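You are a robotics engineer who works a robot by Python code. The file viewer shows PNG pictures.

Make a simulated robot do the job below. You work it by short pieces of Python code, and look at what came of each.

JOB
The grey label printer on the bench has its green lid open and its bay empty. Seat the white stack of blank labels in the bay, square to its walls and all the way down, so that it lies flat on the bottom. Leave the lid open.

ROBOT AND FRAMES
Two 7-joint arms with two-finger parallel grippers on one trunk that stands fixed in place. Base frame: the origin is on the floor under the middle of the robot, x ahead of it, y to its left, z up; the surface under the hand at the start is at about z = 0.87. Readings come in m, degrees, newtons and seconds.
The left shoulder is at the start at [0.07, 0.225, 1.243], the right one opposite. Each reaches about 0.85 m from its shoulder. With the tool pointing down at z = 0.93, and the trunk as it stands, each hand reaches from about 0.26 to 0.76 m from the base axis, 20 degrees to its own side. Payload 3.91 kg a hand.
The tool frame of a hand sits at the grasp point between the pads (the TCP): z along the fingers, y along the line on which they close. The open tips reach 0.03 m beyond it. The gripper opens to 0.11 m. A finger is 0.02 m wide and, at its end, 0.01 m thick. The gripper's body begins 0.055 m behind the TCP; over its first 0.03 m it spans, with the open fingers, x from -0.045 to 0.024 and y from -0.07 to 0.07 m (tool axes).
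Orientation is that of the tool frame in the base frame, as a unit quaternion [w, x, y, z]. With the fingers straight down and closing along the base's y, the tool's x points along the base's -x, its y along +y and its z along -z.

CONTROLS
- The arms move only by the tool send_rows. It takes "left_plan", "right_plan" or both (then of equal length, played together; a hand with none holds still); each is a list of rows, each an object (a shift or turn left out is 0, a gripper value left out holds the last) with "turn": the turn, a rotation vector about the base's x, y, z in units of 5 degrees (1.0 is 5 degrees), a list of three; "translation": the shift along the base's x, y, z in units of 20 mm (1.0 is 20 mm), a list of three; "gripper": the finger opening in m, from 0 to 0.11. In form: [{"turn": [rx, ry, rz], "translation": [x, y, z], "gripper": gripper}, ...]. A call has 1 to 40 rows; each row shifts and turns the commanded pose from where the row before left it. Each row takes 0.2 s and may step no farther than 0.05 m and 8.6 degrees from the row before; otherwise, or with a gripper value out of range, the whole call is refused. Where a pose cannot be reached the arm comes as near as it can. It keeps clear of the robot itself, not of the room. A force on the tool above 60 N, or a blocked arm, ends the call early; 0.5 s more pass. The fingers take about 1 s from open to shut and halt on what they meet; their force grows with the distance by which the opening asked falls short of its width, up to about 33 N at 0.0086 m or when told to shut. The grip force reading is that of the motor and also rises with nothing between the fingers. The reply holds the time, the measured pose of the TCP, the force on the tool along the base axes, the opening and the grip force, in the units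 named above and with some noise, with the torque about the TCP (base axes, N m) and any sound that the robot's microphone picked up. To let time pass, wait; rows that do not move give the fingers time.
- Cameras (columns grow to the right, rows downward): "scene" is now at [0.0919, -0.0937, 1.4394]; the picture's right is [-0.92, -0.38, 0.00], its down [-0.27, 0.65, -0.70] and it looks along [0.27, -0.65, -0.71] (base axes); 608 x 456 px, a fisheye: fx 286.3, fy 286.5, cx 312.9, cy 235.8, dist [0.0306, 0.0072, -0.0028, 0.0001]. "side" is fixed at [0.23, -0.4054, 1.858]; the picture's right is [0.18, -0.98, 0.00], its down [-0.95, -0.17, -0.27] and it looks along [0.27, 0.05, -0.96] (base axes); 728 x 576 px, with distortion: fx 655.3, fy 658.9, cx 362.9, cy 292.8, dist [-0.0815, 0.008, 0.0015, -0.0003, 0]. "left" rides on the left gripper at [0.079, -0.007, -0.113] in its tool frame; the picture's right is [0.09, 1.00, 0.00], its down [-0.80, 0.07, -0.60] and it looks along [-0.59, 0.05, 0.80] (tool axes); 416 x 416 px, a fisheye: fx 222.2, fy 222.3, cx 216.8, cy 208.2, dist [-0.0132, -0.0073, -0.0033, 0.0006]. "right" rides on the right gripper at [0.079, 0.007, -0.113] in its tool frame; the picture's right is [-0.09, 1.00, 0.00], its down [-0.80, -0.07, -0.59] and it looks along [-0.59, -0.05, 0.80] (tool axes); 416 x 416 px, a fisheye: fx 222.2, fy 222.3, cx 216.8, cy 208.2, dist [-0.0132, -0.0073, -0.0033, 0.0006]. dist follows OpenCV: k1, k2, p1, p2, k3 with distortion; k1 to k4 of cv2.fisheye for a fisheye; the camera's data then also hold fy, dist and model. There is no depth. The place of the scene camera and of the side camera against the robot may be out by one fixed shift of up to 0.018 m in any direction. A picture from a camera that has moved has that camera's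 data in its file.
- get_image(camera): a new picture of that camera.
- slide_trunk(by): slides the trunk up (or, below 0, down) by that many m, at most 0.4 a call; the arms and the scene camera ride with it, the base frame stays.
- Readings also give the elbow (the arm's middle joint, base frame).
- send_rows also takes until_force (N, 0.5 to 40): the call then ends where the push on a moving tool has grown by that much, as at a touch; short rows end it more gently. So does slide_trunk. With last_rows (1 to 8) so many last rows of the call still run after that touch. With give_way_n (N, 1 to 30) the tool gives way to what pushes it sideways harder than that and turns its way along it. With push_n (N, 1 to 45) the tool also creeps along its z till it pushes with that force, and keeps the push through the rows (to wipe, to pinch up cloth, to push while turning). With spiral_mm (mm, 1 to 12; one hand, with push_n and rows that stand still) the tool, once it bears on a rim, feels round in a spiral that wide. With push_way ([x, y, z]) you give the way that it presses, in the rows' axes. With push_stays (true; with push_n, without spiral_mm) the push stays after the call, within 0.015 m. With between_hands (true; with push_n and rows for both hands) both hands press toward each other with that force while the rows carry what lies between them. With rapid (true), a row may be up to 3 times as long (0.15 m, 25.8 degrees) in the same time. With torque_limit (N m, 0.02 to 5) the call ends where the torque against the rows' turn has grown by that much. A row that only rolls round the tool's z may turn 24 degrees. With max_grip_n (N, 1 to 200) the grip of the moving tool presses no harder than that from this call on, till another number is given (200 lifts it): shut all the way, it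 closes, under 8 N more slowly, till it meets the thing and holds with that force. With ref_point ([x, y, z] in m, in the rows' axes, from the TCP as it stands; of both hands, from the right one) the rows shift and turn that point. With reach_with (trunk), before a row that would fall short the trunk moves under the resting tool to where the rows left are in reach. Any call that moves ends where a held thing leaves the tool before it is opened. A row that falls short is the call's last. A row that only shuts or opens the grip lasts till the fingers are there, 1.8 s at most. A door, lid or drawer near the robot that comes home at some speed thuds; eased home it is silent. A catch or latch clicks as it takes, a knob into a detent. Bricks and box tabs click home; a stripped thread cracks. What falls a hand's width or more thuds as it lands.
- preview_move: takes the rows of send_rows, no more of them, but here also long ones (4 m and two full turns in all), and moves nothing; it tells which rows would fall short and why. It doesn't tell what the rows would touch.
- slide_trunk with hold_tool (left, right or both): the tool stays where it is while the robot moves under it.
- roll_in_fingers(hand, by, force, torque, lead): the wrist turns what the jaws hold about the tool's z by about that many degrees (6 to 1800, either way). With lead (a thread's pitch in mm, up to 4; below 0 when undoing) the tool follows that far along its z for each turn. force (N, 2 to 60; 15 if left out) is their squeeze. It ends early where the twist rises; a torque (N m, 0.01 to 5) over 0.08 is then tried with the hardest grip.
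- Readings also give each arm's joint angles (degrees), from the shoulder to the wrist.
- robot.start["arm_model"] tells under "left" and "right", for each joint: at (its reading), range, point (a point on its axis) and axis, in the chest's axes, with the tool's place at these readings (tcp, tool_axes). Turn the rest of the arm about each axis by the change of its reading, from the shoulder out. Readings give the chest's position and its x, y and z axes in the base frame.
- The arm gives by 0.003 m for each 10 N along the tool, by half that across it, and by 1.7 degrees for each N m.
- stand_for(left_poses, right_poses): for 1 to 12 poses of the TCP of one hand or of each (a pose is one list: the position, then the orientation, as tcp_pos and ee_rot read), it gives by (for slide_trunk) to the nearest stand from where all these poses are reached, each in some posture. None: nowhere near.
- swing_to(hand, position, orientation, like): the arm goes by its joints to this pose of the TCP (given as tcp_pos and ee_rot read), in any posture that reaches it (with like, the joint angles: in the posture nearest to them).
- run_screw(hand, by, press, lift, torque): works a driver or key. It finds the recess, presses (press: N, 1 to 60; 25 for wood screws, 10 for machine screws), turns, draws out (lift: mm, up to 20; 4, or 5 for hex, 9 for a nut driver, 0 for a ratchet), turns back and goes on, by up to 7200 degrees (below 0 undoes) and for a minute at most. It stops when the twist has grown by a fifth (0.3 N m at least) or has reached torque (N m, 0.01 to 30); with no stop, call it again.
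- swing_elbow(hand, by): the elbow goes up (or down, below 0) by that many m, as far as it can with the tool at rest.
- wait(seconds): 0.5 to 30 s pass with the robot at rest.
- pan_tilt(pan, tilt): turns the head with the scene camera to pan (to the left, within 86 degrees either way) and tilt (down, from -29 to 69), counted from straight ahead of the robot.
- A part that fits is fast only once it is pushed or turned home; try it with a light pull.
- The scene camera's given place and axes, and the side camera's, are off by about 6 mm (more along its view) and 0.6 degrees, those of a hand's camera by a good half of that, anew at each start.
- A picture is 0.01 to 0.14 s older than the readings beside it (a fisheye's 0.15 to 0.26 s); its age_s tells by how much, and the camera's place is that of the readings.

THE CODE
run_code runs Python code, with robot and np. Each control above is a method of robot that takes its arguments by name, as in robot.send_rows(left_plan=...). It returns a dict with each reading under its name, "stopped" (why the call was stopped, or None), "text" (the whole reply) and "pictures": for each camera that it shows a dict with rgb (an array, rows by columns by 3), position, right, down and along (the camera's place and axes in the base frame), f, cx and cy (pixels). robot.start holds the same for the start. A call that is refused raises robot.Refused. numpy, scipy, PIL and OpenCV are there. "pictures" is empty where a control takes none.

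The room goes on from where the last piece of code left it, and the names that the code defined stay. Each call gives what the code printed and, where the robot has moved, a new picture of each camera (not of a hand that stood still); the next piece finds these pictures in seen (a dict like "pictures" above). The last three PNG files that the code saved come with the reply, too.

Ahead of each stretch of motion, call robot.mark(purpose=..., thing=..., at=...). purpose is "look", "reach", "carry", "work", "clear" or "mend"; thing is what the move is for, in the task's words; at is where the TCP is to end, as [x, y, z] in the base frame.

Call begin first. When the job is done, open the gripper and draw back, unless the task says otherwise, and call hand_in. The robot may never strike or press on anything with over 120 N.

Request:
begin()

```text
The code runs in /workdir/runs/start0.
t: 0.0
left_tcp_pos: [0.5079, -0.0593, 1.2278]
left_ee_rot: [-0.001, 0.0, 1.0, 0.001]
left_contact_force: [0.1, -0.5, -0.4]
left_wrist_torque: [-0.02, -0.01, -0.02]
left_gripper_width: 0.1099
left_finger_force: 0.1
left_joint angles: [152.0, -13.7, -142.8, 74.1, -25.2, 74.0, -165.6]
left_elbow: [0.2202, 0.1421, 1.489]
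right_tcp_pos: [0.2988, -0.397, 1.1342]
right_ee_rot: [-0.001, 0.0, 1.0, 0.0]
right_contact_force: [-1.1, 0.7, -1.3]
right_wrist_torque: [0.02, 0.02, -0.03]
right_gripper_width: 0.1098
right_finger_force: 0.1
right_joint angles: [27.0, 124.4, -10.1, 130.6, -83.8, 35.9, 121.2]
right_elbow: [0.0113, -0.4742, 1.4009]
trunk travel left (down, up): [-0.738, 0.202]
chest position: [0.0036, -0.0026, 1.2408]
chest axes: [[1.0, 0.0004, -0.0029], [-0.0004, 1.0, 0.0022], [0.0029, -0.0022, 1.0]]
head pan, tilt: [-67.4, 45.0]
at 0 s; pictures: scene, right, left, side
```

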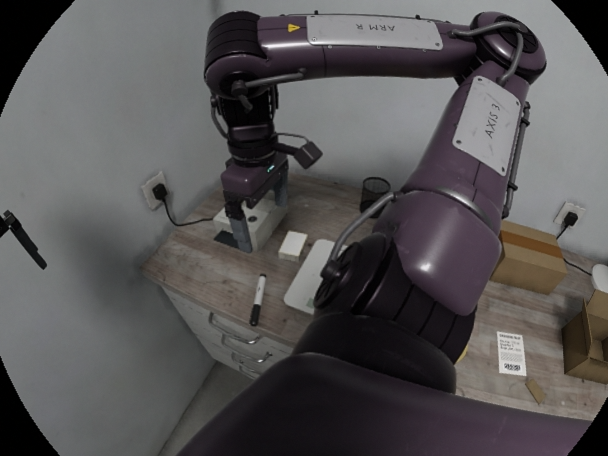

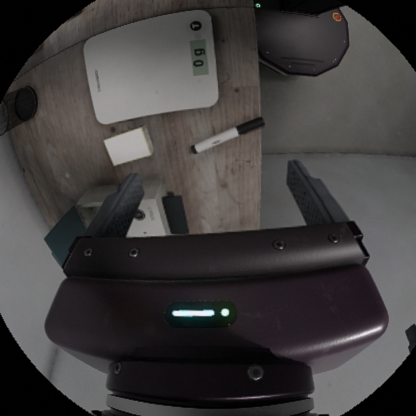

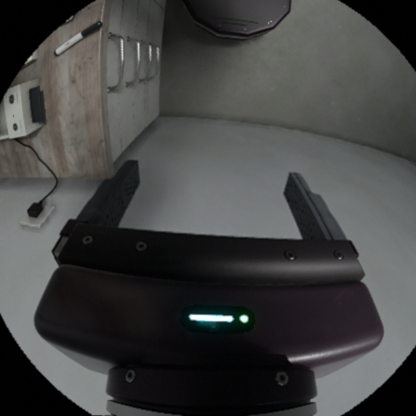

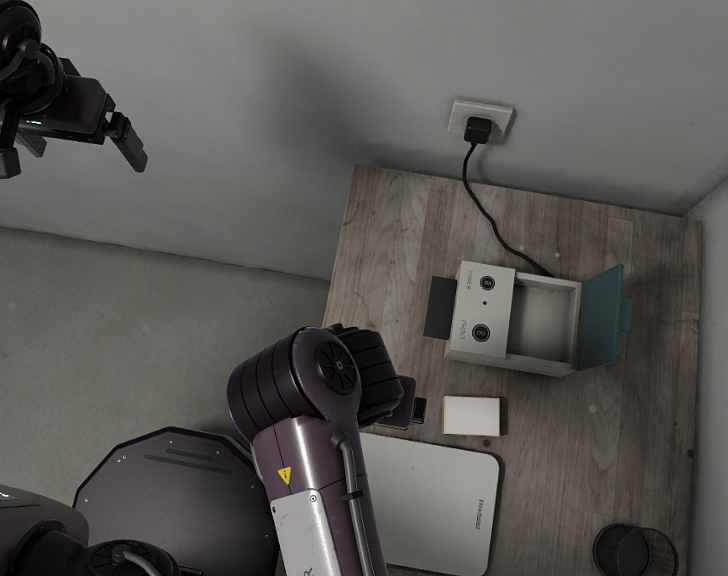

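```python
import cv2, json
from PIL import Image
S=robot.start
print(S.keys())
for k,p in S['pictures'].items():
    print(k,{a:(b if a!='rgb' else b.shape) for a,b in p.items()})
def crop(p,box,s,name):
    im=Image.fromarray(p['rgb'].astype(np.uint8)).crop(box)
    im=im.resize((im.width*s,im.height*s),Image.BICUBIC); im.save(name)
P0=S['pictures']
crop(P0['side'],(410,240,650,450),5,'a.png')
crop(P0['right'],(40,90,240,270),5,'b.png')
crop(P0['scene'],(190,170,350,330),6,'c.png')
print(S['arm_model'])
```

```text
dict_keys(['stopped', 'text', 't', 'left_tcp_pos', 'left_ee_rot', 'left_contact_force', 'left_wrist_torque', 'left_gripper_width', 'left_finger_force', 'left_joint angles', 'left_elbow', 'right_tcp_pos', 'right_ee_rot', 'right_contact_force', 'right_wrist_torque', 'right_gripper_width', 'right_finger_force', 'right_joint angles', 'right_elbow', 'trunk travel left (down, up)', 'chest position', 'chest axes', 'head pan, tilt', 'pictures', 'arm_model'])
scene {'position': array([ 0.0919, -0.0937,  1.4394]), 'right': array([-0.923 , -0.3848,  0.0018]), 'down': array([-0.2743,  0.6547, -0.7043]), 'along': array([ 0.2699, -0.6506, -0.7099]), 'f': 286.3, 'cx': 312.9, 'cy': 235.8, 'fy': 286.5, 'dist': array([ 0.0306,  0.0072, -0.0028,  0.0001]), 'model': 'fisheye', 'age_s': 0.234, 'rgb': (456, 608, 3)}
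right {'position': array([ 0.2205, -0.3909,  1.2487]), 'right': array([ 0.0879,  0.9962, -0.0017]), 'down': array([ 0.8025, -0.0697,  0.5926]), 'along': array([ 0.5902, -0.0534, -0.8055]), 'f': 222.2, 'cx': 216.8, 'cy': 208.2, 'fy': 222.3, 'dist': array([-0.0132, -0.0073, -0.0033,  0.0006]), 'model': 'fisheye', 'age_s': 0.2, 'rgb': (416, 416, 3)}
left {'position': array([ 0.4312, -0.0663,  1.3406]), 'right': array([-8.800e-02,  9.962e-01, -5.000e-04]), 'down': array([0.801 , 0.0711, 0.5944]), 'along': array([ 0.5921,  0.0519, -0.8042]), 'f': 222.2, 'cx': 216.8, 'cy': 208.2, 'fy': 222.3, 'dist': array([-0.0132, -0.0073, -0.0033,  0.0006]), 'model': 'fisheye', 'age_s': 0.248, 'rgb': (416, 416, 3)}
side {'position': array([ 0.23  , -0.4054,  1.858 ]), 'right': array([ 0.1763, -0.9843,  0.    ]), 'down': array([-0.9478, -0.1697, -0.27  ]), 'along': array([ 0.2658,  0.0476, -0.9629]), 'f': 655.3, 'cx': 362.9, 'cy': 292.8, 'fy': 658.9, 'dist': array([-0.0815,  0.008 ,  0.0015, -0.0003,  0.    ]), 'model': 'radial', 'age_s': 0.082, 'rgb': (576, 728, 3)}
{'left': {'at': [151.98, -13.71, -142.83, 74.14, -25.2, 74.01, -165.56], 'range': [[-66.0, 170.0], [-23.0, 147.0], [-147.0, 147.0], [2.0, 144.0], [-84.0, 84.0], [-115.0, 115.0], [-172.0, 172.0]], 'point': [[0.0664, 0.1578, 0.0], [0.0664, 0.2278, -0.0001], [0.1073, 0.2066, 0.0772], [0.2153, 0.1455, 0.2478], [0.4308, -0.0353, 0.1976], [0.5007, -0.0534, 0.1773], [0.501, -0.0535, 0.1223]], 'axis': [[0.0, -1.0, 0.0022], [-0.8842, 0.0011, 0.4672], [-0.4539, 0.2351, -0.8595], [0.6224, 0.7739, -0.117], [-0.2623, 0.0653, -0.9628], [0.2491, 0.9685, -0.0021], [-0.0048, 0.0034, 1.0]], 'slides': [False, False, False, False, False, False, False], 'tcp': [0.5016, -0.054, -0.0127], 'tool_axes': [[-1.0, -0.0003, -0.0048], [-0.0003, 1.0, -0.0034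], [0.0048, -0.0034, -1.0]]}, 'right': {'at': [26.98, 124.4, -10.13, 130.59, -83.79, 35.94, 121.25], 'range': [[-66.0, 170.0], [-23.0, 147.0], [-147.0, 147.0], [2.0, 144.0], [-84.0, 84.0], [-115.0, 115.0], [-172.0, 172.0]], 'point': [[0.0664, -0.1522, 0.0007], [0.0664, -0.2222, 0.0009], [0.0432, -0.2964, 0.0463], [0.008, -0.4714, 0.1587], [0.268, -0.3538, 0.1462], [0.2911, -0.3916, 0.0857], [0.2914, -0.3918, 0.0307]], 'axis': [[0.0, -1.0, 0.0022], [-0.8899, -0.001, -0.4562], [-0.2577, -0.824, 0.5046], [-0.214, 0.5579, 0.8018], [0.4173, -0.69, 0.5914], [0.8549, 0.5188, 0.002], [0.0046, -0.0037, -1.0]], 'slides': [False, False, False, False, False, False, False], 'tcp': [0.292, -0.3923, -0.1043], 'tool_axes': [[-1.0, -0.0001, -0.0046], [-0.0001, 1.0, -0.0037], [0.0046, -0.0037, -1.0]]}}
at 0 s; pictures: a.png, b.png, c.png
```

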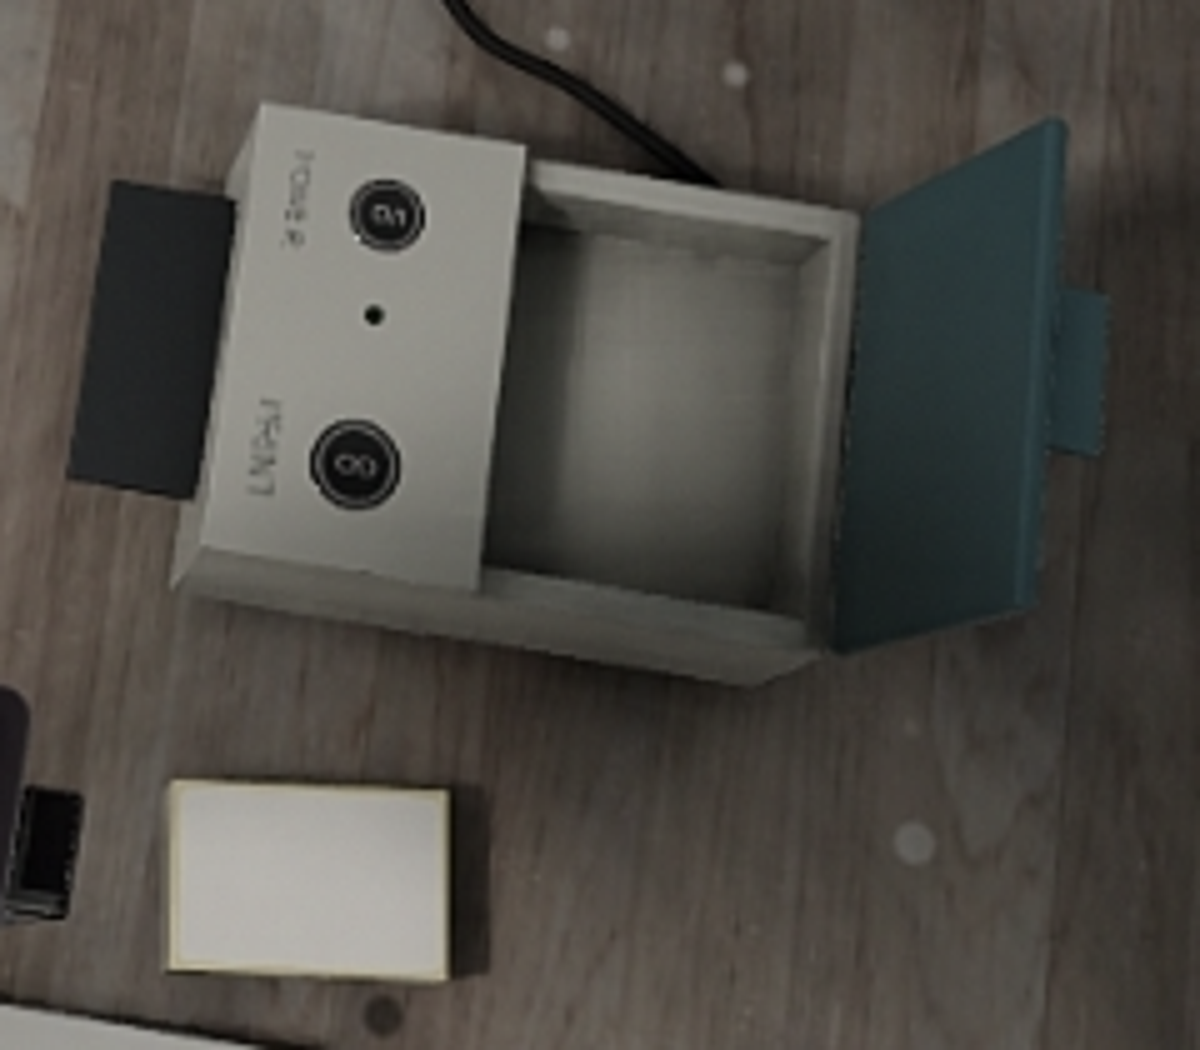

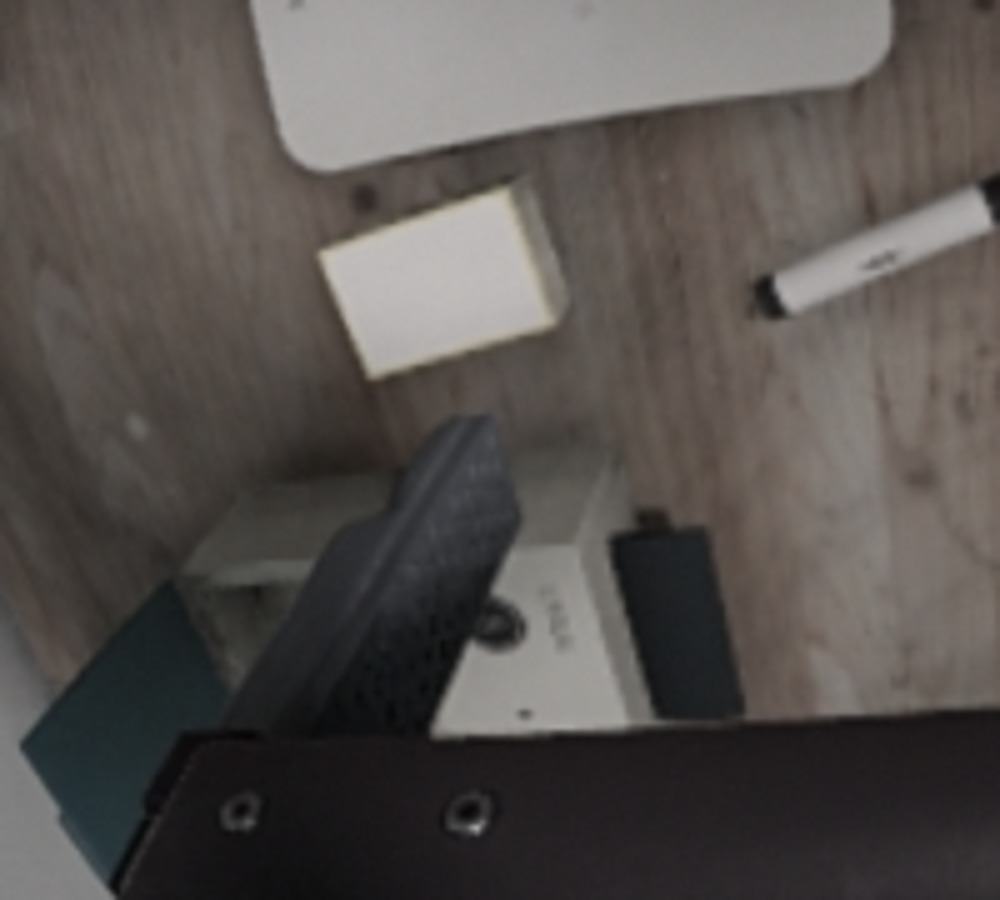

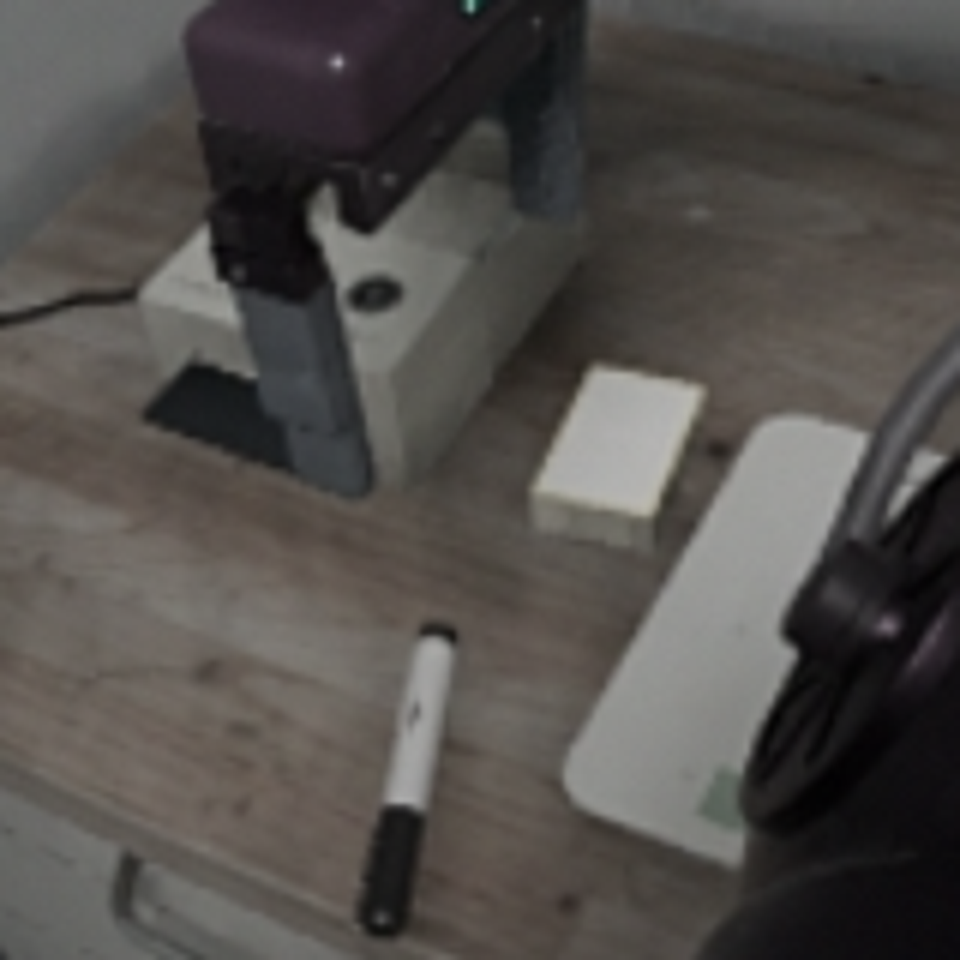

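```python
def K(p): return np.array([[p['f'],0,p['cx']],[0,p['fy'],p['cy']],[0,0,1.]])
def Rm(p): return np.array([p['right'],p['down'],p['along']]).T
def ray(p,uv):
    a=np.array(uv,float).reshape(1,1,2)
    if p['model']=='fisheye': n=cv2.fisheye.undistortPoints(a,K(p),np.array(p['dist'],float))
    else: n=cv2.undistortPoints(a,K(p),np.array(p['dist'],float))
    d=Rm(p)@np.array([*n.ravel(),1.]); return np.array(p['position']),d/np.linalg.norm(d)
def proj(p,X):
    X=np.atleast_2d(np.array(X,float)); c=(X-p['position'])@Rm(p)
    if p['model']=='fisheye': u,_=cv2.fisheye.projectPoints(c.reshape(-1,1,3),np.zeros(3),np.zeros(3),K(p),np.array(p['dist'],float))
    else: u,_=cv2.projectPoints(c,np.zeros(3),np.zeros(3),K(p),np.array(p['dist'],float))
    return u.reshape(-1,2)
def onz(p,uv,z):
    o,d=ray(p,uv); return o+d*(z-o[2])/d[2]
def tri(obs):
    A=np.zeros((3,3));b=np.zeros(3);L=[]
    for p,uv in obs:
        o,d=ray(p,uv);M=np.eye(3)-np.outer(d,d);A+=M;b+=M@o;L.append((M,o))
    X=np.linalg.solve(A,b); return X,[round(float(np.linalg.norm(M@(X-o))),4) for M,o in L]
np.set_printoptions(precision=4,suppress=True)
a=lambda x,y:(410+(x+.5)/5-.5,240+(y+.5)/5-.5)
b=lambda x,y:(40+(x+.5)/5-.5,90+(y+.5)/5-.5)
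c=lambda x,y:(190+(x+.5)/6-.5,170+(y+.5)/6-.5)
sd,rt,sc=P0['side'],P0['right'],P0['scene']
pts={'st FL(x+,y+)':[(171,779),(556,324),(530,490)],
'st x+,y-':[(449,790),(369,381),(594,365)],
'st x-,y-':[(446,981),(319,255),(706,386)],
'st x-,y+':[(167,970),(510,185),(655,516)]}
for k,(u,v,w) in pts.items():
    print(k,tri([(sd,a(*u)),(rt,b(*v)),(sc,c(*w))]),tri([(sd,a(*u)),(rt,b(*v))]),tri([(rt,b(*v)),(sc,c(*w))]))
print('print btn',tri([(sd,a(355,464)),(rt,b(497,624)),(sc,c(375,293))]))
print('top corner',tri([(sd,a(203,543)),(rt,b(577,546)),(sc,c(388,368))]))
print('bot corner',tri([(sd,a(174,590)),(rt,b(615,452)),(sc,c(402,487))]))
print('spot',tri([(sd,a(383,1015)),(rt,b(364,197)),(sc,c(718,447))]))
print('spot2',tri([(sd,a(913,843)),(rt,b(136,427)),(sc,c(697,212))]))
print('stack bottom',tri([(rt,b(569,302)),(sc,c(534,528))]),tri([(rt,b(527,176)),(sc,c(652,550))]))
for z in (0.89,0.90):
  for k,(u,v,w) in pts.items(): print(z,k,onz(sd,a(*u),z),onz(rt,b(*v),z),onz(sc,c(*w),z))
crop(P0['left'],(0,10,130,170),6,'a.png')
```

```text
st FL(x+,y+) (array([ 0.3586, -0.5092,  0.8959]), [0.0089, 0.0116, 0.0028]) (array([ 0.354 , -0.5068,  0.9121]), [0.0099, 0.0099]) (array([ 0.3687, -0.5289,  0.8664]), [0.005, 0.005])
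st x+,y- (array([ 0.3683, -0.5886,  0.8973]), [0.0085, 0.0106, 0.0034]) (array([ 0.3645, -0.5845,  0.9128]), [0.0089, 0.0089]) (array([ 0.3841, -0.6222,  0.8555]), [0.004, 0.004])
st x-,y- (array([ 0.3141, -0.5922,  0.9017]), [0.0069, 0.0092, 0.0037]) (array([ 0.3112, -0.5868,  0.9207]), [0.007, 0.007]) (array([ 0.3212, -0.6167,  0.8719]), [0.0046, 0.0046])
st x-,y+ (array([ 0.3037, -0.5143,  0.8995]), [0.008, 0.0098, 0.0028]) (array([ 0.2997, -0.509 ,  0.9274]), [0.0079, 0.0079]) (array([ 0.3082, -0.5305,  0.8759]), [0.0043, 0.0043])
print btn (array([ 0.4485, -0.5427,  0.9482]), [0.0088, 0.0105, 0.0017])
top corner (array([ 0.4184, -0.5037,  0.9485]), [0.0092, 0.0105, 0.0014])
bot corner (array([ 0.4208, -0.504 ,  0.8759]), [0.0079, 0.0118, 0.0042])
spot (array([ 0.3027, -0.5799,  0.8788]), [0.0077, 0.0103, 0.0038])
spot2 (array([ 0.3787, -0.7302,  0.8779]), [0.0078, 0.0102, 0.0039])
stack bottom (array([ 0.3715, -0.5324,  0.8353]), [0.005, 0.005]) (array([ 0.3123, -0.5338,  0.8473]), [0.0043, 0.0043])
0.89 st FL(x+,y+) [ 0.3645 -0.5024  0.89  ] [ 0.3548 -0.5213  0.89  ] [ 0.3624 -0.5106  0.89  ]
0.89 st x+,y- [ 0.3756 -0.584   0.89  ] [ 0.3661 -0.6026  0.89  ] [ 0.3707 -0.5906  0.89  ]
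0.89 st x-,y- [ 0.3206 -0.5901  0.89  ] [ 0.3125 -0.6079  0.89  ] [ 0.3177 -0.5979  0.89  ]
0.89 st x-,y+ [ 0.3098 -0.5094  0.89  ] [ 0.301  -0.5268  0.89  ] [ 0.3067 -0.5182  0.89  ]
0.9 st FL(x+,y+) [ 0.3631 -0.5014  0.9   ] [ 0.351  -0.5177  0.9   ] [ 0.3575 -0.503   0.9   ]
0.9 st x+,y- [ 0.374  -0.5822  0.9   ] [ 0.362  -0.5967  0.9   ] [ 0.3657 -0.5815  0.9   ]
0.9 st x-,y- [ 0.3197 -0.5882  0.9   ] [ 0.3099 -0.6018  0.9   ] [ 0.3136 -0.5887  0.9   ]
0.9 st x-,y+ [ 0.3089 -0.5083  0.9   ] [ 0.2988 -0.523   0.9   ] [ 0.3028 -0.5105  0.9   ]
at 0 s; pictures: a.png
```

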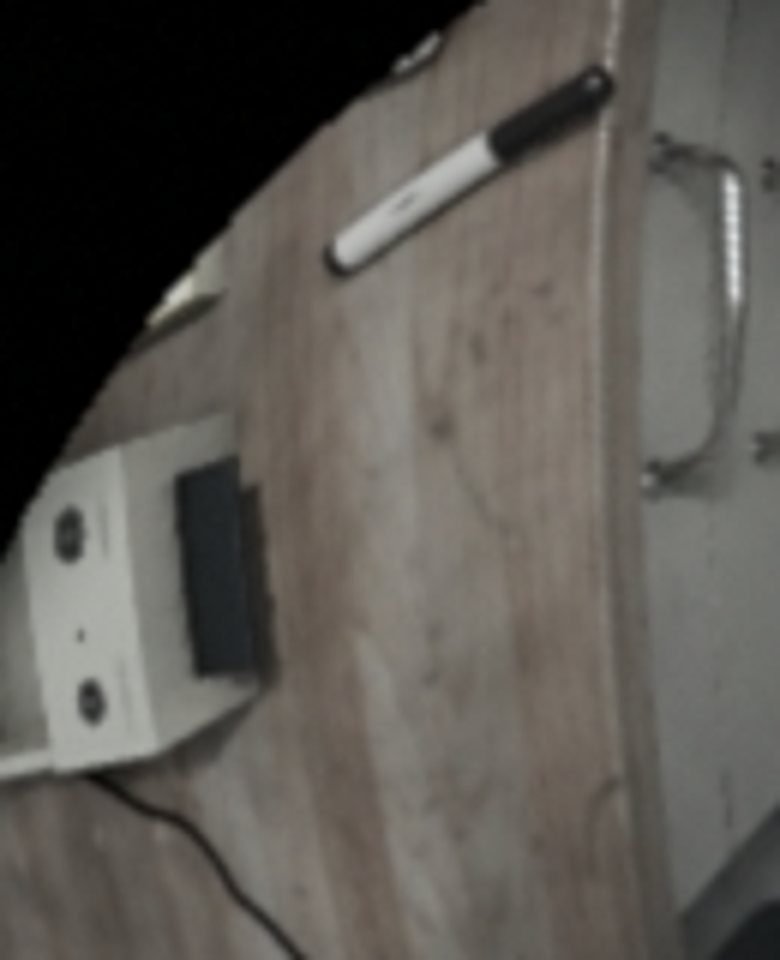

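```python
def avg(cam,n=6):
    ps=[robot.get_image(camera=cam)['pictures'][cam] for _ in range(n)]
    p=dict(ps[-1]); p['rgb']=np.mean([q['rgb'].astype(float) for q in ps],0)
    for k in ('position','right','down','along'): p[k]=np.mean([q[k] for q in ps],0)
    return p
def crop(p,box,s,name,gain=1.0,gamma=1.0,marks=None):
    x0,y0,x1,y1=box
    im=p['rgb'][y0:y1,x0:x1].astype(np.float32)
    im=cv2.resize(im,None,fx=s,fy=s,interpolation=cv2.INTER_CUBIC)
    im=(np.clip(im*gain/255,0,1)**gamma*255).astype(np.uint8)
    if marks is not None:
        for m in marks:
            m=np.atleast_2d(m); q=((m-[x0,y0]+.5)*s-.5)
            if len(q)==1: cv2.circle(im,tuple(int(round(v)) for v in q[0]),3,(255,0,0),-1)
            else: cv2.polylines(im,[np.round(q).astype(np.int32)],True,(255,0,0),1,cv2.LINE_AA)
    Image.fromarray(im).save(name)
A0={k:avg(k) for k in ('side','right','left','scene')}
crop(A0['side'],(490,250,640,390),8,'a.png',1.4,0.7)
crop(A0['right'],(40,110,200,270),7,'b.png',1.1,0.7)
crop(A0['left'],(0,10,130,170),6,'c.png',1.1,0.7)
for n,uv,z in [('top front x+',(263,103),.95),('top front x-',(203,543),.95),('top rear x+',(526,146),.95),('top rear x-',(477,591),.95),
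 ('rim in x+ front',(524,190),.943),('rim in x+ rear',(830,238),.943),('rim in x- rear',(806,622),.943),('rim in x- front',(484,567),.943),('rim out x+ rear',(857,213),.943),('rim out x- rear',(828,652),.943),('floor x+ rear',(800,264),.88),('floor x+ rear',(800,264),.90),('lid x+',(1060,120),1.03),('lid x-',(1027,607),1.03)]:
    print(n,onz(sd,a(*uv),z))
```

```text
top front x+ [ 0.5548 -0.4948  0.95  ]
top front x- [ 0.423  -0.4957  0.95  ]
top rear x+ [ 0.5555 -0.5726  0.95  ]
top rear x- [ 0.423  -0.5739  0.95  ]
rim in x+ front [ 0.5445 -0.5748  0.943 ]
rim in x+ rear [ 0.5461 -0.6657  0.943 ]
rim in x- rear [ 0.432  -0.6692  0.943 ]
rim in x- front [ 0.4317 -0.5763  0.943 ]
rim out x+ rear [ 0.5551 -0.673   0.943 ]
rim out x- rear [ 0.4246 -0.6762  0.943 ]
floor x+ rear [ 0.5577 -0.675   0.88  ]
floor x+ rear [ 0.551  -0.6695  0.9   ]
lid x+ [ 0.5602 -0.7003  1.03  ]
lid x- [ 0.4266 -0.701   1.03  ]
at 0 s; pictures: a.png, b.png, c.png
```

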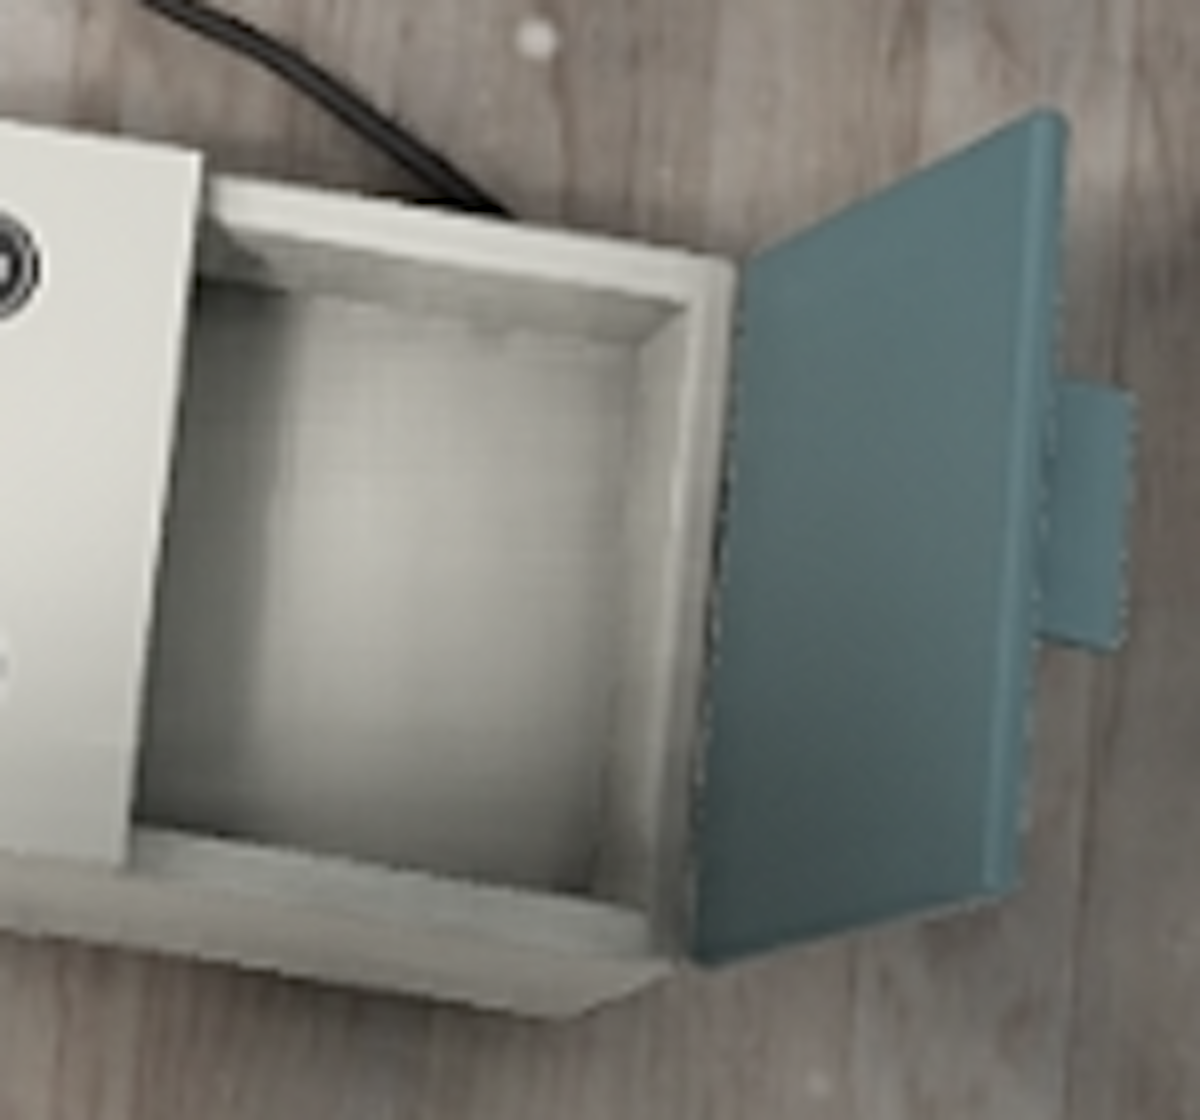

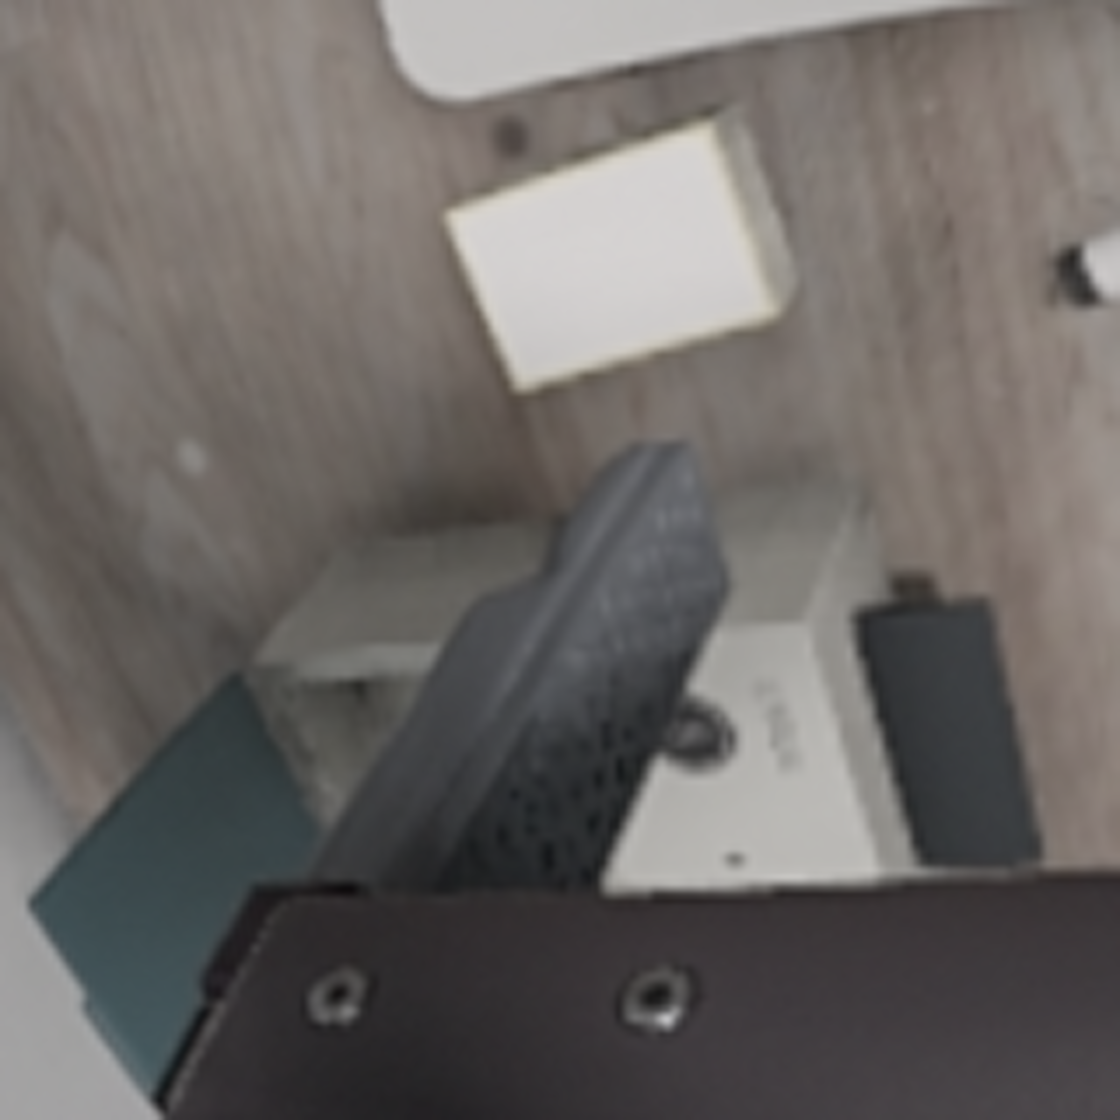

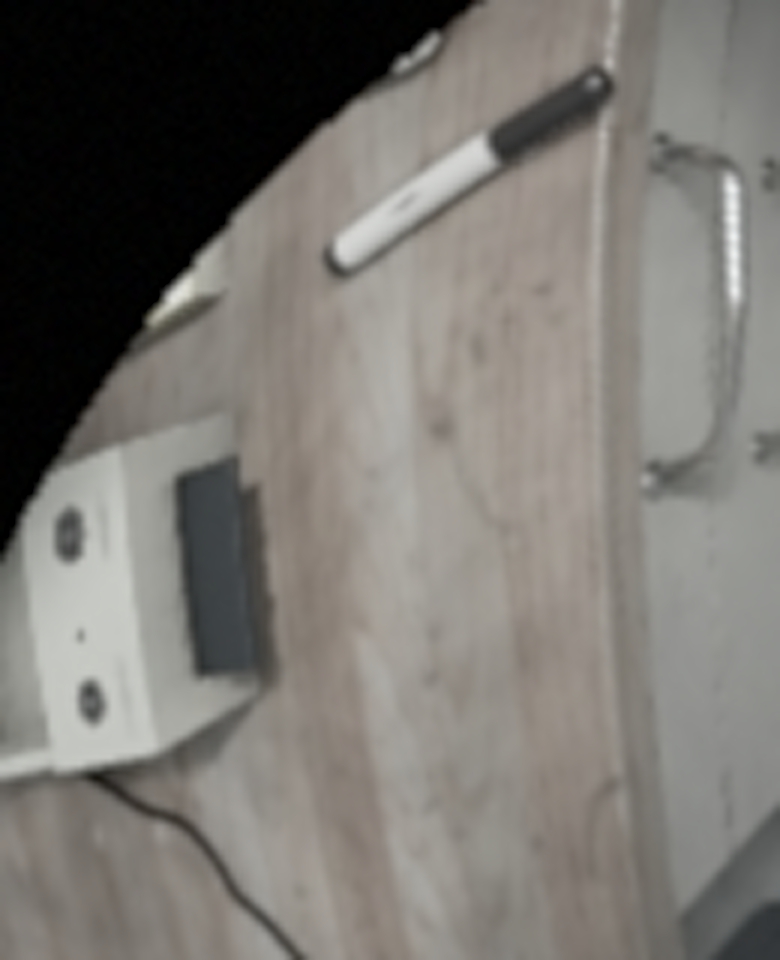

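```python
from scipy.spatial.transform import Rotation as Ro, Slerp
def q2R(q): return Ro.from_quat([q[1],q[2],q[3],q[0]])
def R2q(R): q=R.as_quat(); return [q[3],q[0],q[1],q[2]]
def down(yaw): # yaw of tool x in base
    t=np.radians(yaw); x=np.array([np.cos(t),np.sin(t),0]); z=np.array([0,0,-1.]); return Ro.from_matrix(np.array([x,np.cross(z,x),z]).T)
def row(dp,dR=None,g=None):
    r={'translation':[float(v) for v in np.array(dp)/0.02]}
    if dR is not None: r['turn']=[float(v) for v in np.degrees(dR.as_rotvec())/5]
    if g is not None: r['gripper']=float(g)
    return r
p0=np.array(S['right_tcp_pos']);R0=q2R(S['right_ee_rot'])
W=[(p0,R0),([.333,-.56,1.0],down(97.7)),([.333,-.56,.903],down(97.7)),([.333,-.56,1.0],down(97.7)),([.482,-.635,1.0],down(90)),([.482,-.635,.94],down(90))]
rows=[row(np.array(W[i+1][0])-W[i][0],W[i+1][1]*W[i][1].inv()) for i in range(len(W)-1)]
r=robot.preview_move(right_plan=rows);print(r)
print(robot.stand_for(right_poses=[list(map(float,list(p)+R2q(R))) for p,R in W[1:]]))
crop(A0['side'],(0,0,170,190),5,'a.png',1.6,0.6)
crop(A0['scene'],(190,60,340,260),5,'b.png',1.4,0.7)
crop(A0['right'],(30,140,400,300),3,'c.png',1.4,0.7)
```

```text
{'stopped': None, 'text': 'right hand would fall short: row 5 (row 5: joint 1, 7 at its end (1 is at the shoulder); short by 0.022 m and 0.0 degrees; another posture of the arm reaches the last pose; with reach_with the robot looks for a place from which the rows are in reach)', 'right hand would fall short': 'row 5 (row 5: joint 1, 7 at its end (1 is at the shoulder); short by 0.022 m and 0.0 degrees; another posture of the arm reaches the last pose; with reach_with the robot looks for a place from which the rows are in reach)', 'pictures': {}}
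{'stopped': None, 'text': 'by: 0.0', 'by': 0.0, 'pictures': {}}
at 0 s; pictures: scene, side, a.png, b.png, c.png
```

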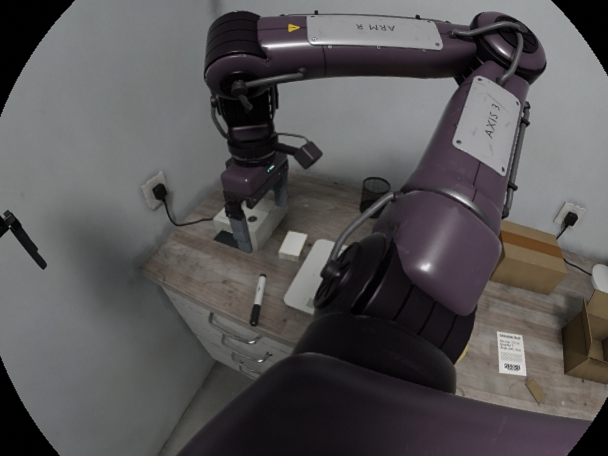

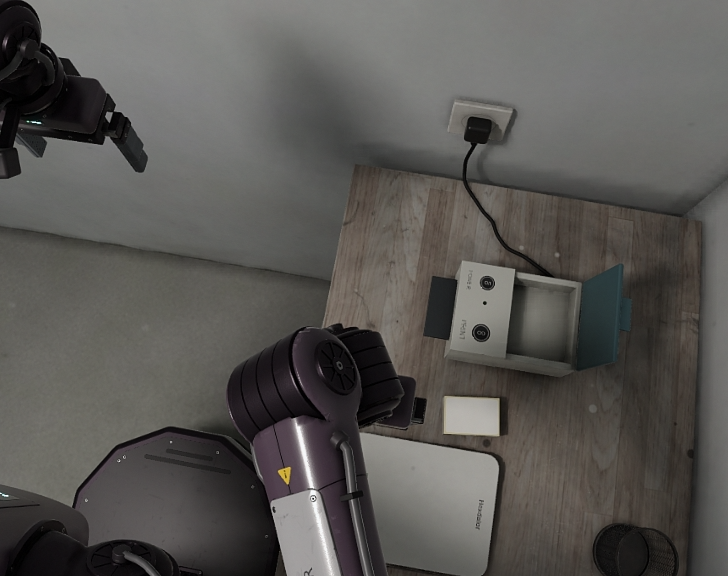

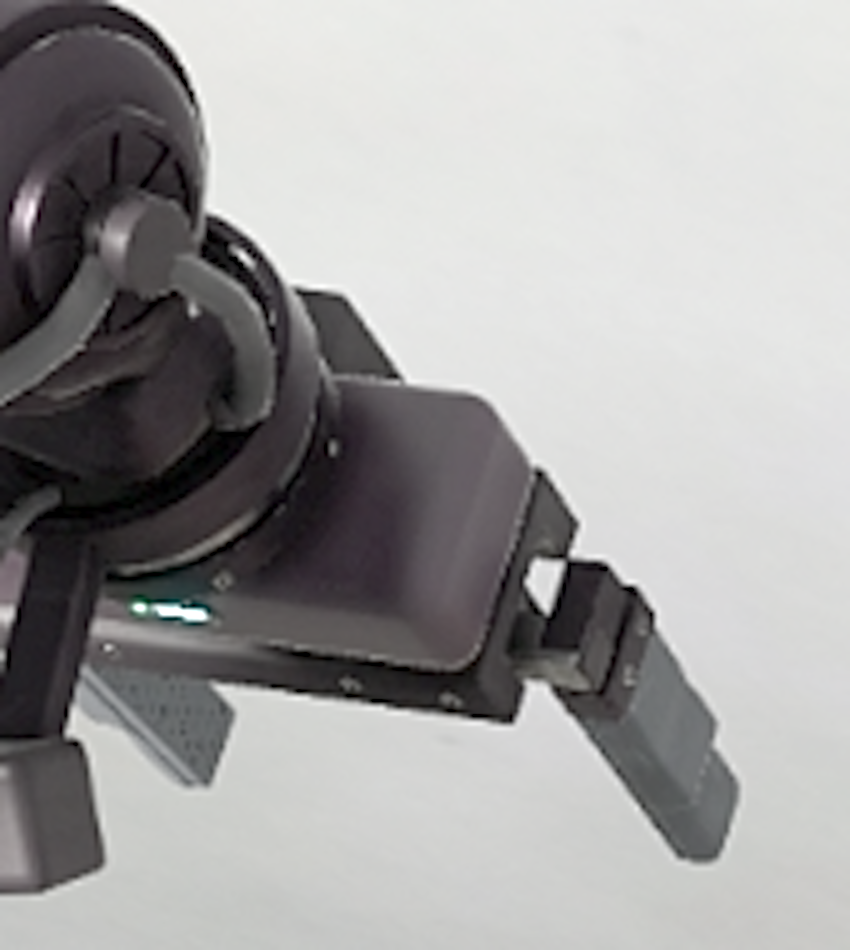

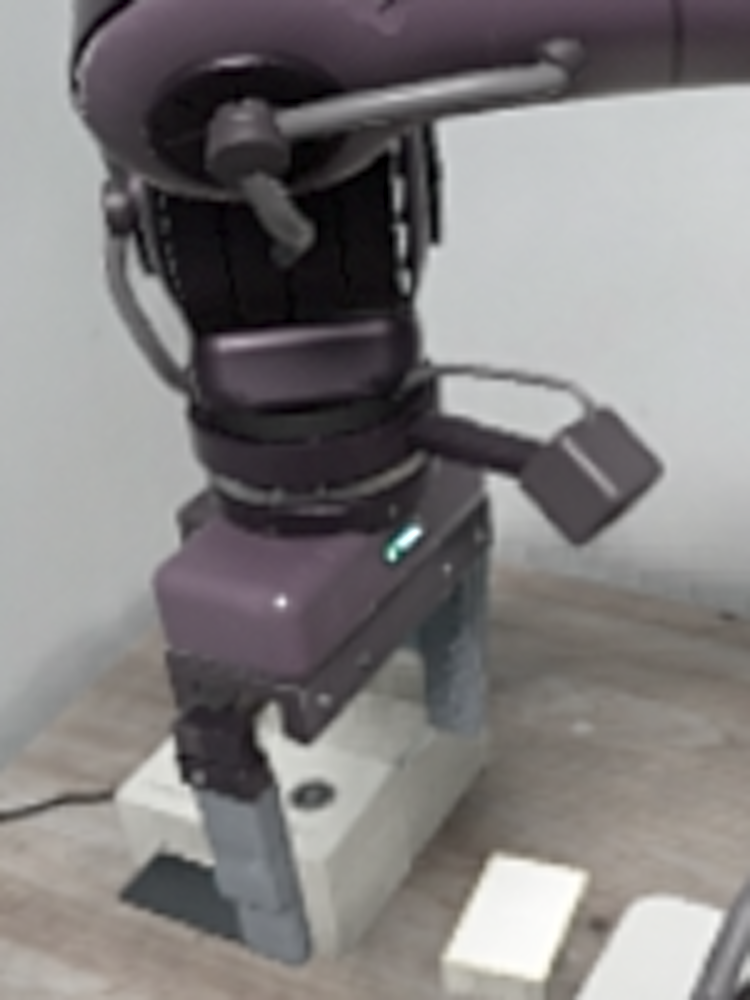

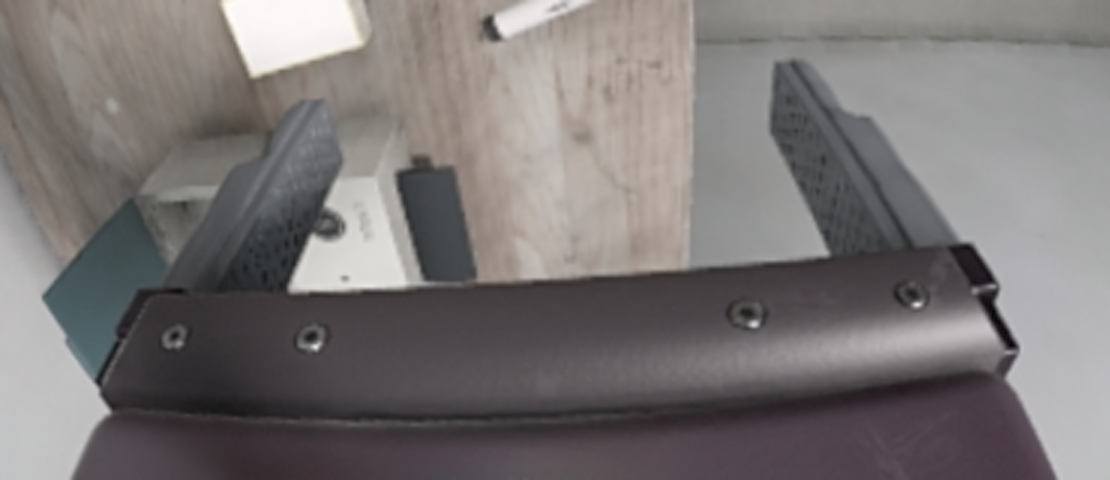

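```python
from scipy.optimize import least_squares
M=S['arm_model']['right']; at=np.array(M['at']); rng=np.array(M['range'])
Cp=np.array(S['chest position']); CR=np.array(S['chest axes']).T
def fk(q,dz=0):
    R=np.eye(3);t=np.zeros(3);P=[]
    for i in range(7):
        ax=np.array(M['axis'][i]);ax/=np.linalg.norm(ax);pt=np.array(M['point'][i])
        P.append(CR@(R@pt+t)+Cp+[0,0,dz])
        Ri=Ro.from_rotvec(ax*np.radians(q[i]-at[i])).as_matrix()
        t=t+R@(pt-Ri@pt);R=R@Ri
    return CR@(R@np.array(M['tcp'])+t)+Cp+[0,0,dz],CR@R@np.array(M['tool_axes']).T,P
def ik(p,R,q0,dz=0,j7=None,w=1e-5):
    def f(q):
        pp,RR,_=fk(q,dz)
        e=np.r_[pp-p,0.3*Ro.from_matrix(RR@R.as_matrix().T).as_rotvec(),w*(q-q0)]
        return e if j7 is None else np.r_[e,0.01*(q[6]-j7)]
    s=least_squares(f,np.clip(q0,rng[:,0]+.1,rng[:,1]-.1),bounds=(rng[:,0],rng[:,1])); return s.x,np.linalg.norm(s.fun[:6])
print(fk(at)[0])
np.set_printoptions(precision=3,suppress=True,linewidth=200)
rs=np.random.RandomState(0)
for dz in (0,-0.1):
 for nm,(p,R) in (('grasp',W[2]),('place',W[5])):
  print(nm,dz)
  for j7 in (150,160,170,-170,-160,-150,-140,-130,-120,-110,-100):
    sols=[]
    for k in range(5):
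        q0=at.copy() if k==0 else rs.uniform(rng[:,0],rng[:,1]); q0[6]=j7
        q,e=ik(np.array(p),R,q0,dz,j7)
        if e<1e-3 and not any(np.abs(q-s).max()<8 for s in sols): sols.append(q)
    for q in sols: print('  ',q.round(0),fk(q,dz)[2][3])
```

```text
[ 0.2955 -0.3946  1.1348]
grasp 0
   [ 66.  96. -83.  93. -74.   1. 170.] [ 0.061 -0.525  1.248]
   [ -20.  121.  -29.  100.  -36.   21. -170.] [ 0.135 -0.488  1.372]
   [ -29.  131.  -33.  101.  -18.   25. -160.] [ 0.179 -0.457  1.399]
   [ 151.   48.  147.  101.  -18.   25. -160.] [ 0.179 -0.456  1.399]
   [ -38.  141.  -38.  101.   -1.   26. -150.] [ 0.223 -0.423  1.408]
   [ 142.   39.  142.  101.   -1.   26. -150.] [ 0.223 -0.423  1.408]
   [ 132.   30.  137.  101.   17.   25. -140.] [ 0.266 -0.388  1.4  ]
   [ 122.   22.  130.  100.   34.   22. -130.] [ 0.307 -0.354  1.375]
   [ 110.   15.  121.   97.   52.   15. -120.] [ 0.341 -0.32   1.329]
   [  94.    9.  107.   94.   72.    3. -110.] [ 0.363 -0.29   1.256]
place 0
   [ 88.  56. -99.  25. -84.   9. 150.] [ 0.255 -0.462  1.23 ]
   [  97.   57. -124.   35.  -76.   25.  160.] [ 0.249 -0.466  1.251]
   [ 105.   56. -144.   42.  -66.   35.  170.] [ 0.246 -0.466  1.273]
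   [ -63.  129.    9.   53.  -44.   46. -170.] [ 0.249 -0.457  1.309]
   [ -61.  132.   -1.   57.  -32.   49. -160.] [ 0.254 -0.449  1.322]
   [ -59.  135.  -10.   59.  -19.   51. -150.] [ 0.26  -0.44   1.331]
   [ -59.  138.  -17.   60.   -7.   52. -140.] [ 0.268 -0.431  1.335]
   [ -61.  140.  -24.   60.    6.   52. -130.] [ 0.277 -0.422  1.335]
   [ -63.  143.  -30.   59.   19.   51. -120.] [ 0.286 -0.414  1.331]
   [ -66.  145.  -36.   57.   32.   49. -110.] [ 0.295 -0.407  1.323]
   [ 114.   35.  145.   57.   32.   49. -110.] [ 0.294 -0.408  1.322]
   [ 110.   34.  139.   53.   44.   46. -100.] [ 0.302 -0.403  1.309]
grasp -0.1
   [  -6.  132.  -34.  105.  -40.   31. -170.] [ 0.106 -0.455  1.332]
   [ -15.  143.  -40.  106.  -20.   35. -160.] [ 0.145 -0.416  1.36 ]
   [ 156.   28.  135.  107.   -1.   37. -150.] [ 0.189 -0.38   1.37 ]
   [ 120.    9.  109.  102.   60.   24. -120.] [ 0.327 -0.291  1.283]
place -0.1
   [-63. 127.  33.  38. -81.  37. 160.] [ 0.247 -0.457  1.213]
   [ 117.   53. -147.   38.  -81.   37.  160.] [ 0.247 -0.457  1.212]
   [-56. 129.  17.  46. -70.  46. 170.] [ 0.242 -0.453  1.235]
   [ -47.  135.   -5.   57.  -46.   55. -170.] [ 0.239 -0.438  1.269]
   [ -46.  138.  -13.   61.  -33.   58. -160.] [ 0.241 -0.429  1.28 ]
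   [ -45.  141.  -20.   63.  -20.   59. -150.] [ 0.245 -0.42   1.288]
   [ -46.  143.  -26.   64.   -7.   60. -140.] [ 0.25  -0.412  1.292]
   [ -47.  145.  -32.   64.    7.   60. -130.] [ 0.258 -0.405  1.292]
   [ -49.  147.  -37.   63.   20.   59. -120.] [ 0.266 -0.399  1.288]
   [ 131.   33.  143.   63.   20.   59. -120.] [ 0.266 -0.399  1.288]
   [ 128.   32.  138.   61.   33.   58. -110.] [ 0.275 -0.395  1.28 ]
   [ 124.   31.  133.   57.   46.   55. -100.] [ 0.284 -0.393  1.269]
at 0 s; pictures: none, as the robot has not moved
```

```python
np.set_printoptions(precision=4,suppress=True,linewidth=200)
rows2=[dict(r) for r in rows]; rows2[0]['turn']=[0,0,277.7/5]
print(robot.preview_move(right_plan=rows2)['text'])
lf=P0['left']
l=lambda x,y:(0+(x+.5)/6-.5,10+(y+.5)/6-.5)
OB={'s1':{'side':a(171,779),'right':b(556,324),'scene':c(530,490)},
's2':{'side':a(449,790),'right':b(369,381),'scene':c(594,365)},
's3':{'side':a(446,981),'right':b(319,255),'scene':c(706,386)},
's4':{'side':a(167,970),'right':b(510,185),'scene':c(655,516)},
'print':{'side':a(355,464),'right':b(497,624),'scene':c(375,293),'left':l(68,535)},
'power':{'side':a(387,214),'left':l(91,702)},
'led':{'side':a(374,315),'right':b(525,714),'left':l(80,636)},
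'tfm':{'side':a(203,543),'right':b(577,546),'scene':c(388,368),'left':l(117,449)},
'tfp':{'side':a(263,103),'scene':c(138,291),'left':l(160,750)},
'trp':{'side':a(526,146),'left':l(54,771)},
'spot':{'side':a(383,1015),'right':b(364,197),'scene':c(718,447)},
'spot2':{'side':a(913,843),'right':b(136,427),'scene':c(697,212)},
'traym':{'side':a(68,478),'right':b(708,528),'left':l(237,457)},
'trayp':{'side':a(111,180),'scene':c(143,414),'left':l(255,673)},
'pen':{'right':b(765,298),'scene':c(439,630),'left':l(335,261)},
}
def bundle(OB,cams,sig,zpri={}):
    names=list(OB);cn=list(cams)
    X0=np.array([tri([(cams[k],uv) for k,uv in OB[n].items()])[0] for n in names])
    def adj(p,v):
        q=dict(p);R=Ro.from_rotvec(v[3:]).as_matrix()
        q['position']=p['position']+v[:3]
        for k in('right','down','along'):q[k]=R@p[k]
        return q
    def f(x):
        V=x[:6*len(cn)].reshape(-1,6);X=x[6*len(cn):].reshape(-1,3);C={k:adj(cams[k],v) for k,v in zip(cn,V)};e=[]
        for n,P in zip(names,X):
            for k,uv in OB[n].items(): e+=list((proj(C[k],P)[0]-uv)/0.4)
            if n in zpri: e.append((P[2]-zpri[n])/0.004)
        for k,v in zip(cn,V): e+=list(v[:3]/sig[k][0])+list(v[3:]/np.radians(sig[k][1]))
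        return np.array(e)
    s=least_squares(f,np.r_[np.zeros(6*len(cn)),X0.ravel()],x_scale=0.01)
    V=s.x[:6*len(cn)].reshape(-1,6);X=s.x[6*len(cn):].reshape(-1,3)
    print('cost',s.cost);[print(k,v[:3],np.degrees(v[3:])) for k,v in zip(cn,V)]
    return dict(zip(names,X)),{k:adj(cams[k],v) for k,v in zip(cn,V)}
X,C=bundle(OB,A0,{'side':(.01,.5),'scene':(.01,.5),'right':(.003,.3),'left':(.003,.3)},{'spot':.87,'spot2':.87})
for k,v in X.items():print(k,v)
print(np.mean([X['s%d'%i] for i in (1,2,3,4)],0))
qpre,e=ik(np.array([.333,-.565,1.0]),down(97.7),np.array([-29,131,-33,101,-18,25,-160.]),0,-158);print(qpre,e)
for t in np.linspace(0,1,9):
    p,R,P=fk(at+(qpre-at)*t);print(p,R[:,2],P[3])
```

```text
every row is in reach
cost 14.095358227454412
side [-0.0044 -0.0091 -0.0064] [-0.4519  0.1758 -0.4007]
right [ 0.0002 -0.0002  0.0016] [ 0.1949 -0.0857 -0.0706]
left [ 0.0003  0.0017 -0.0005] [ 0.1198 -0.0072  0.1958]
scene [-0.0017 -0.0072 -0.0054] [-0.5034  0.1744 -0.1251]
s1 [ 0.3551 -0.5194  0.8929]
s2 [ 0.3657 -0.6006  0.892 ]
s3 [ 0.3115 -0.6057  0.8936]
s4 [ 0.3008 -0.5255  0.8934]
print [ 0.4437 -0.552   0.9482]
power [ 0.5181 -0.5526  0.9479]
led [ 0.4875 -0.5527  0.9486]
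tfm [ 0.4142 -0.5129  0.948 ]
tfp [ 0.5459 -0.5129  0.9458]
trp [ 0.5449 -0.59    0.9498]
spot [ 0.3001 -0.5933  0.8699]
spot2 [ 0.3764 -0.7457  0.87  ]
traym [ 0.4344 -0.4752  0.9112]
trayp [ 0.5259 -0.4748  0.9132]
pen [ 0.3607 -0.4462  0.8779]
[ 0.3333 -0.5628  0.893 ]
[ -17.9139  144.4142  -41.066   105.407   -15.4332   35.9999 -158.    ] 7.299338396568649e-07
[ 0.2955 -0.3946  1.1348] [ 0.0017 -0.0015 -1.    ] [ 0.0122 -0.4743  1.3984]
[ 0.3096 -0.4029  1.1131] [-0.014   0.0449 -0.9989] [ 0.0241 -0.4676  1.4123]
[ 0.3211 -0.4158  1.091 ] [-0.0215  0.0779 -0.9968] [ 0.0382 -0.4605  1.4249]
[ 0.3297 -0.4331  1.0693] [-0.0225  0.0966 -0.9951] [ 0.0543 -0.453   1.4361]
[ 0.3352 -0.4546  1.0491] [-0.019   0.1007 -0.9948] [ 0.0722 -0.4452  1.4455]
[ 0.3377 -0.4795  1.0312] [-0.0133  0.0911 -0.9958] [ 0.0917 -0.4369  1.453 ]
[ 0.3377 -0.507   1.0166] [-0.0073  0.0694 -0.9976] [ 0.1126 -0.4283  1.4582]
[ 0.3358 -0.5359  1.0061] [-0.0026  0.0381 -0.9993] [ 0.1346 -0.4194  1.461 ]
[ 0.333 -0.565  1.   ] [-0.  0. -1.] [ 0.1573 -0.4101  1.4612]
at 0 s; pictures: scene, side
```

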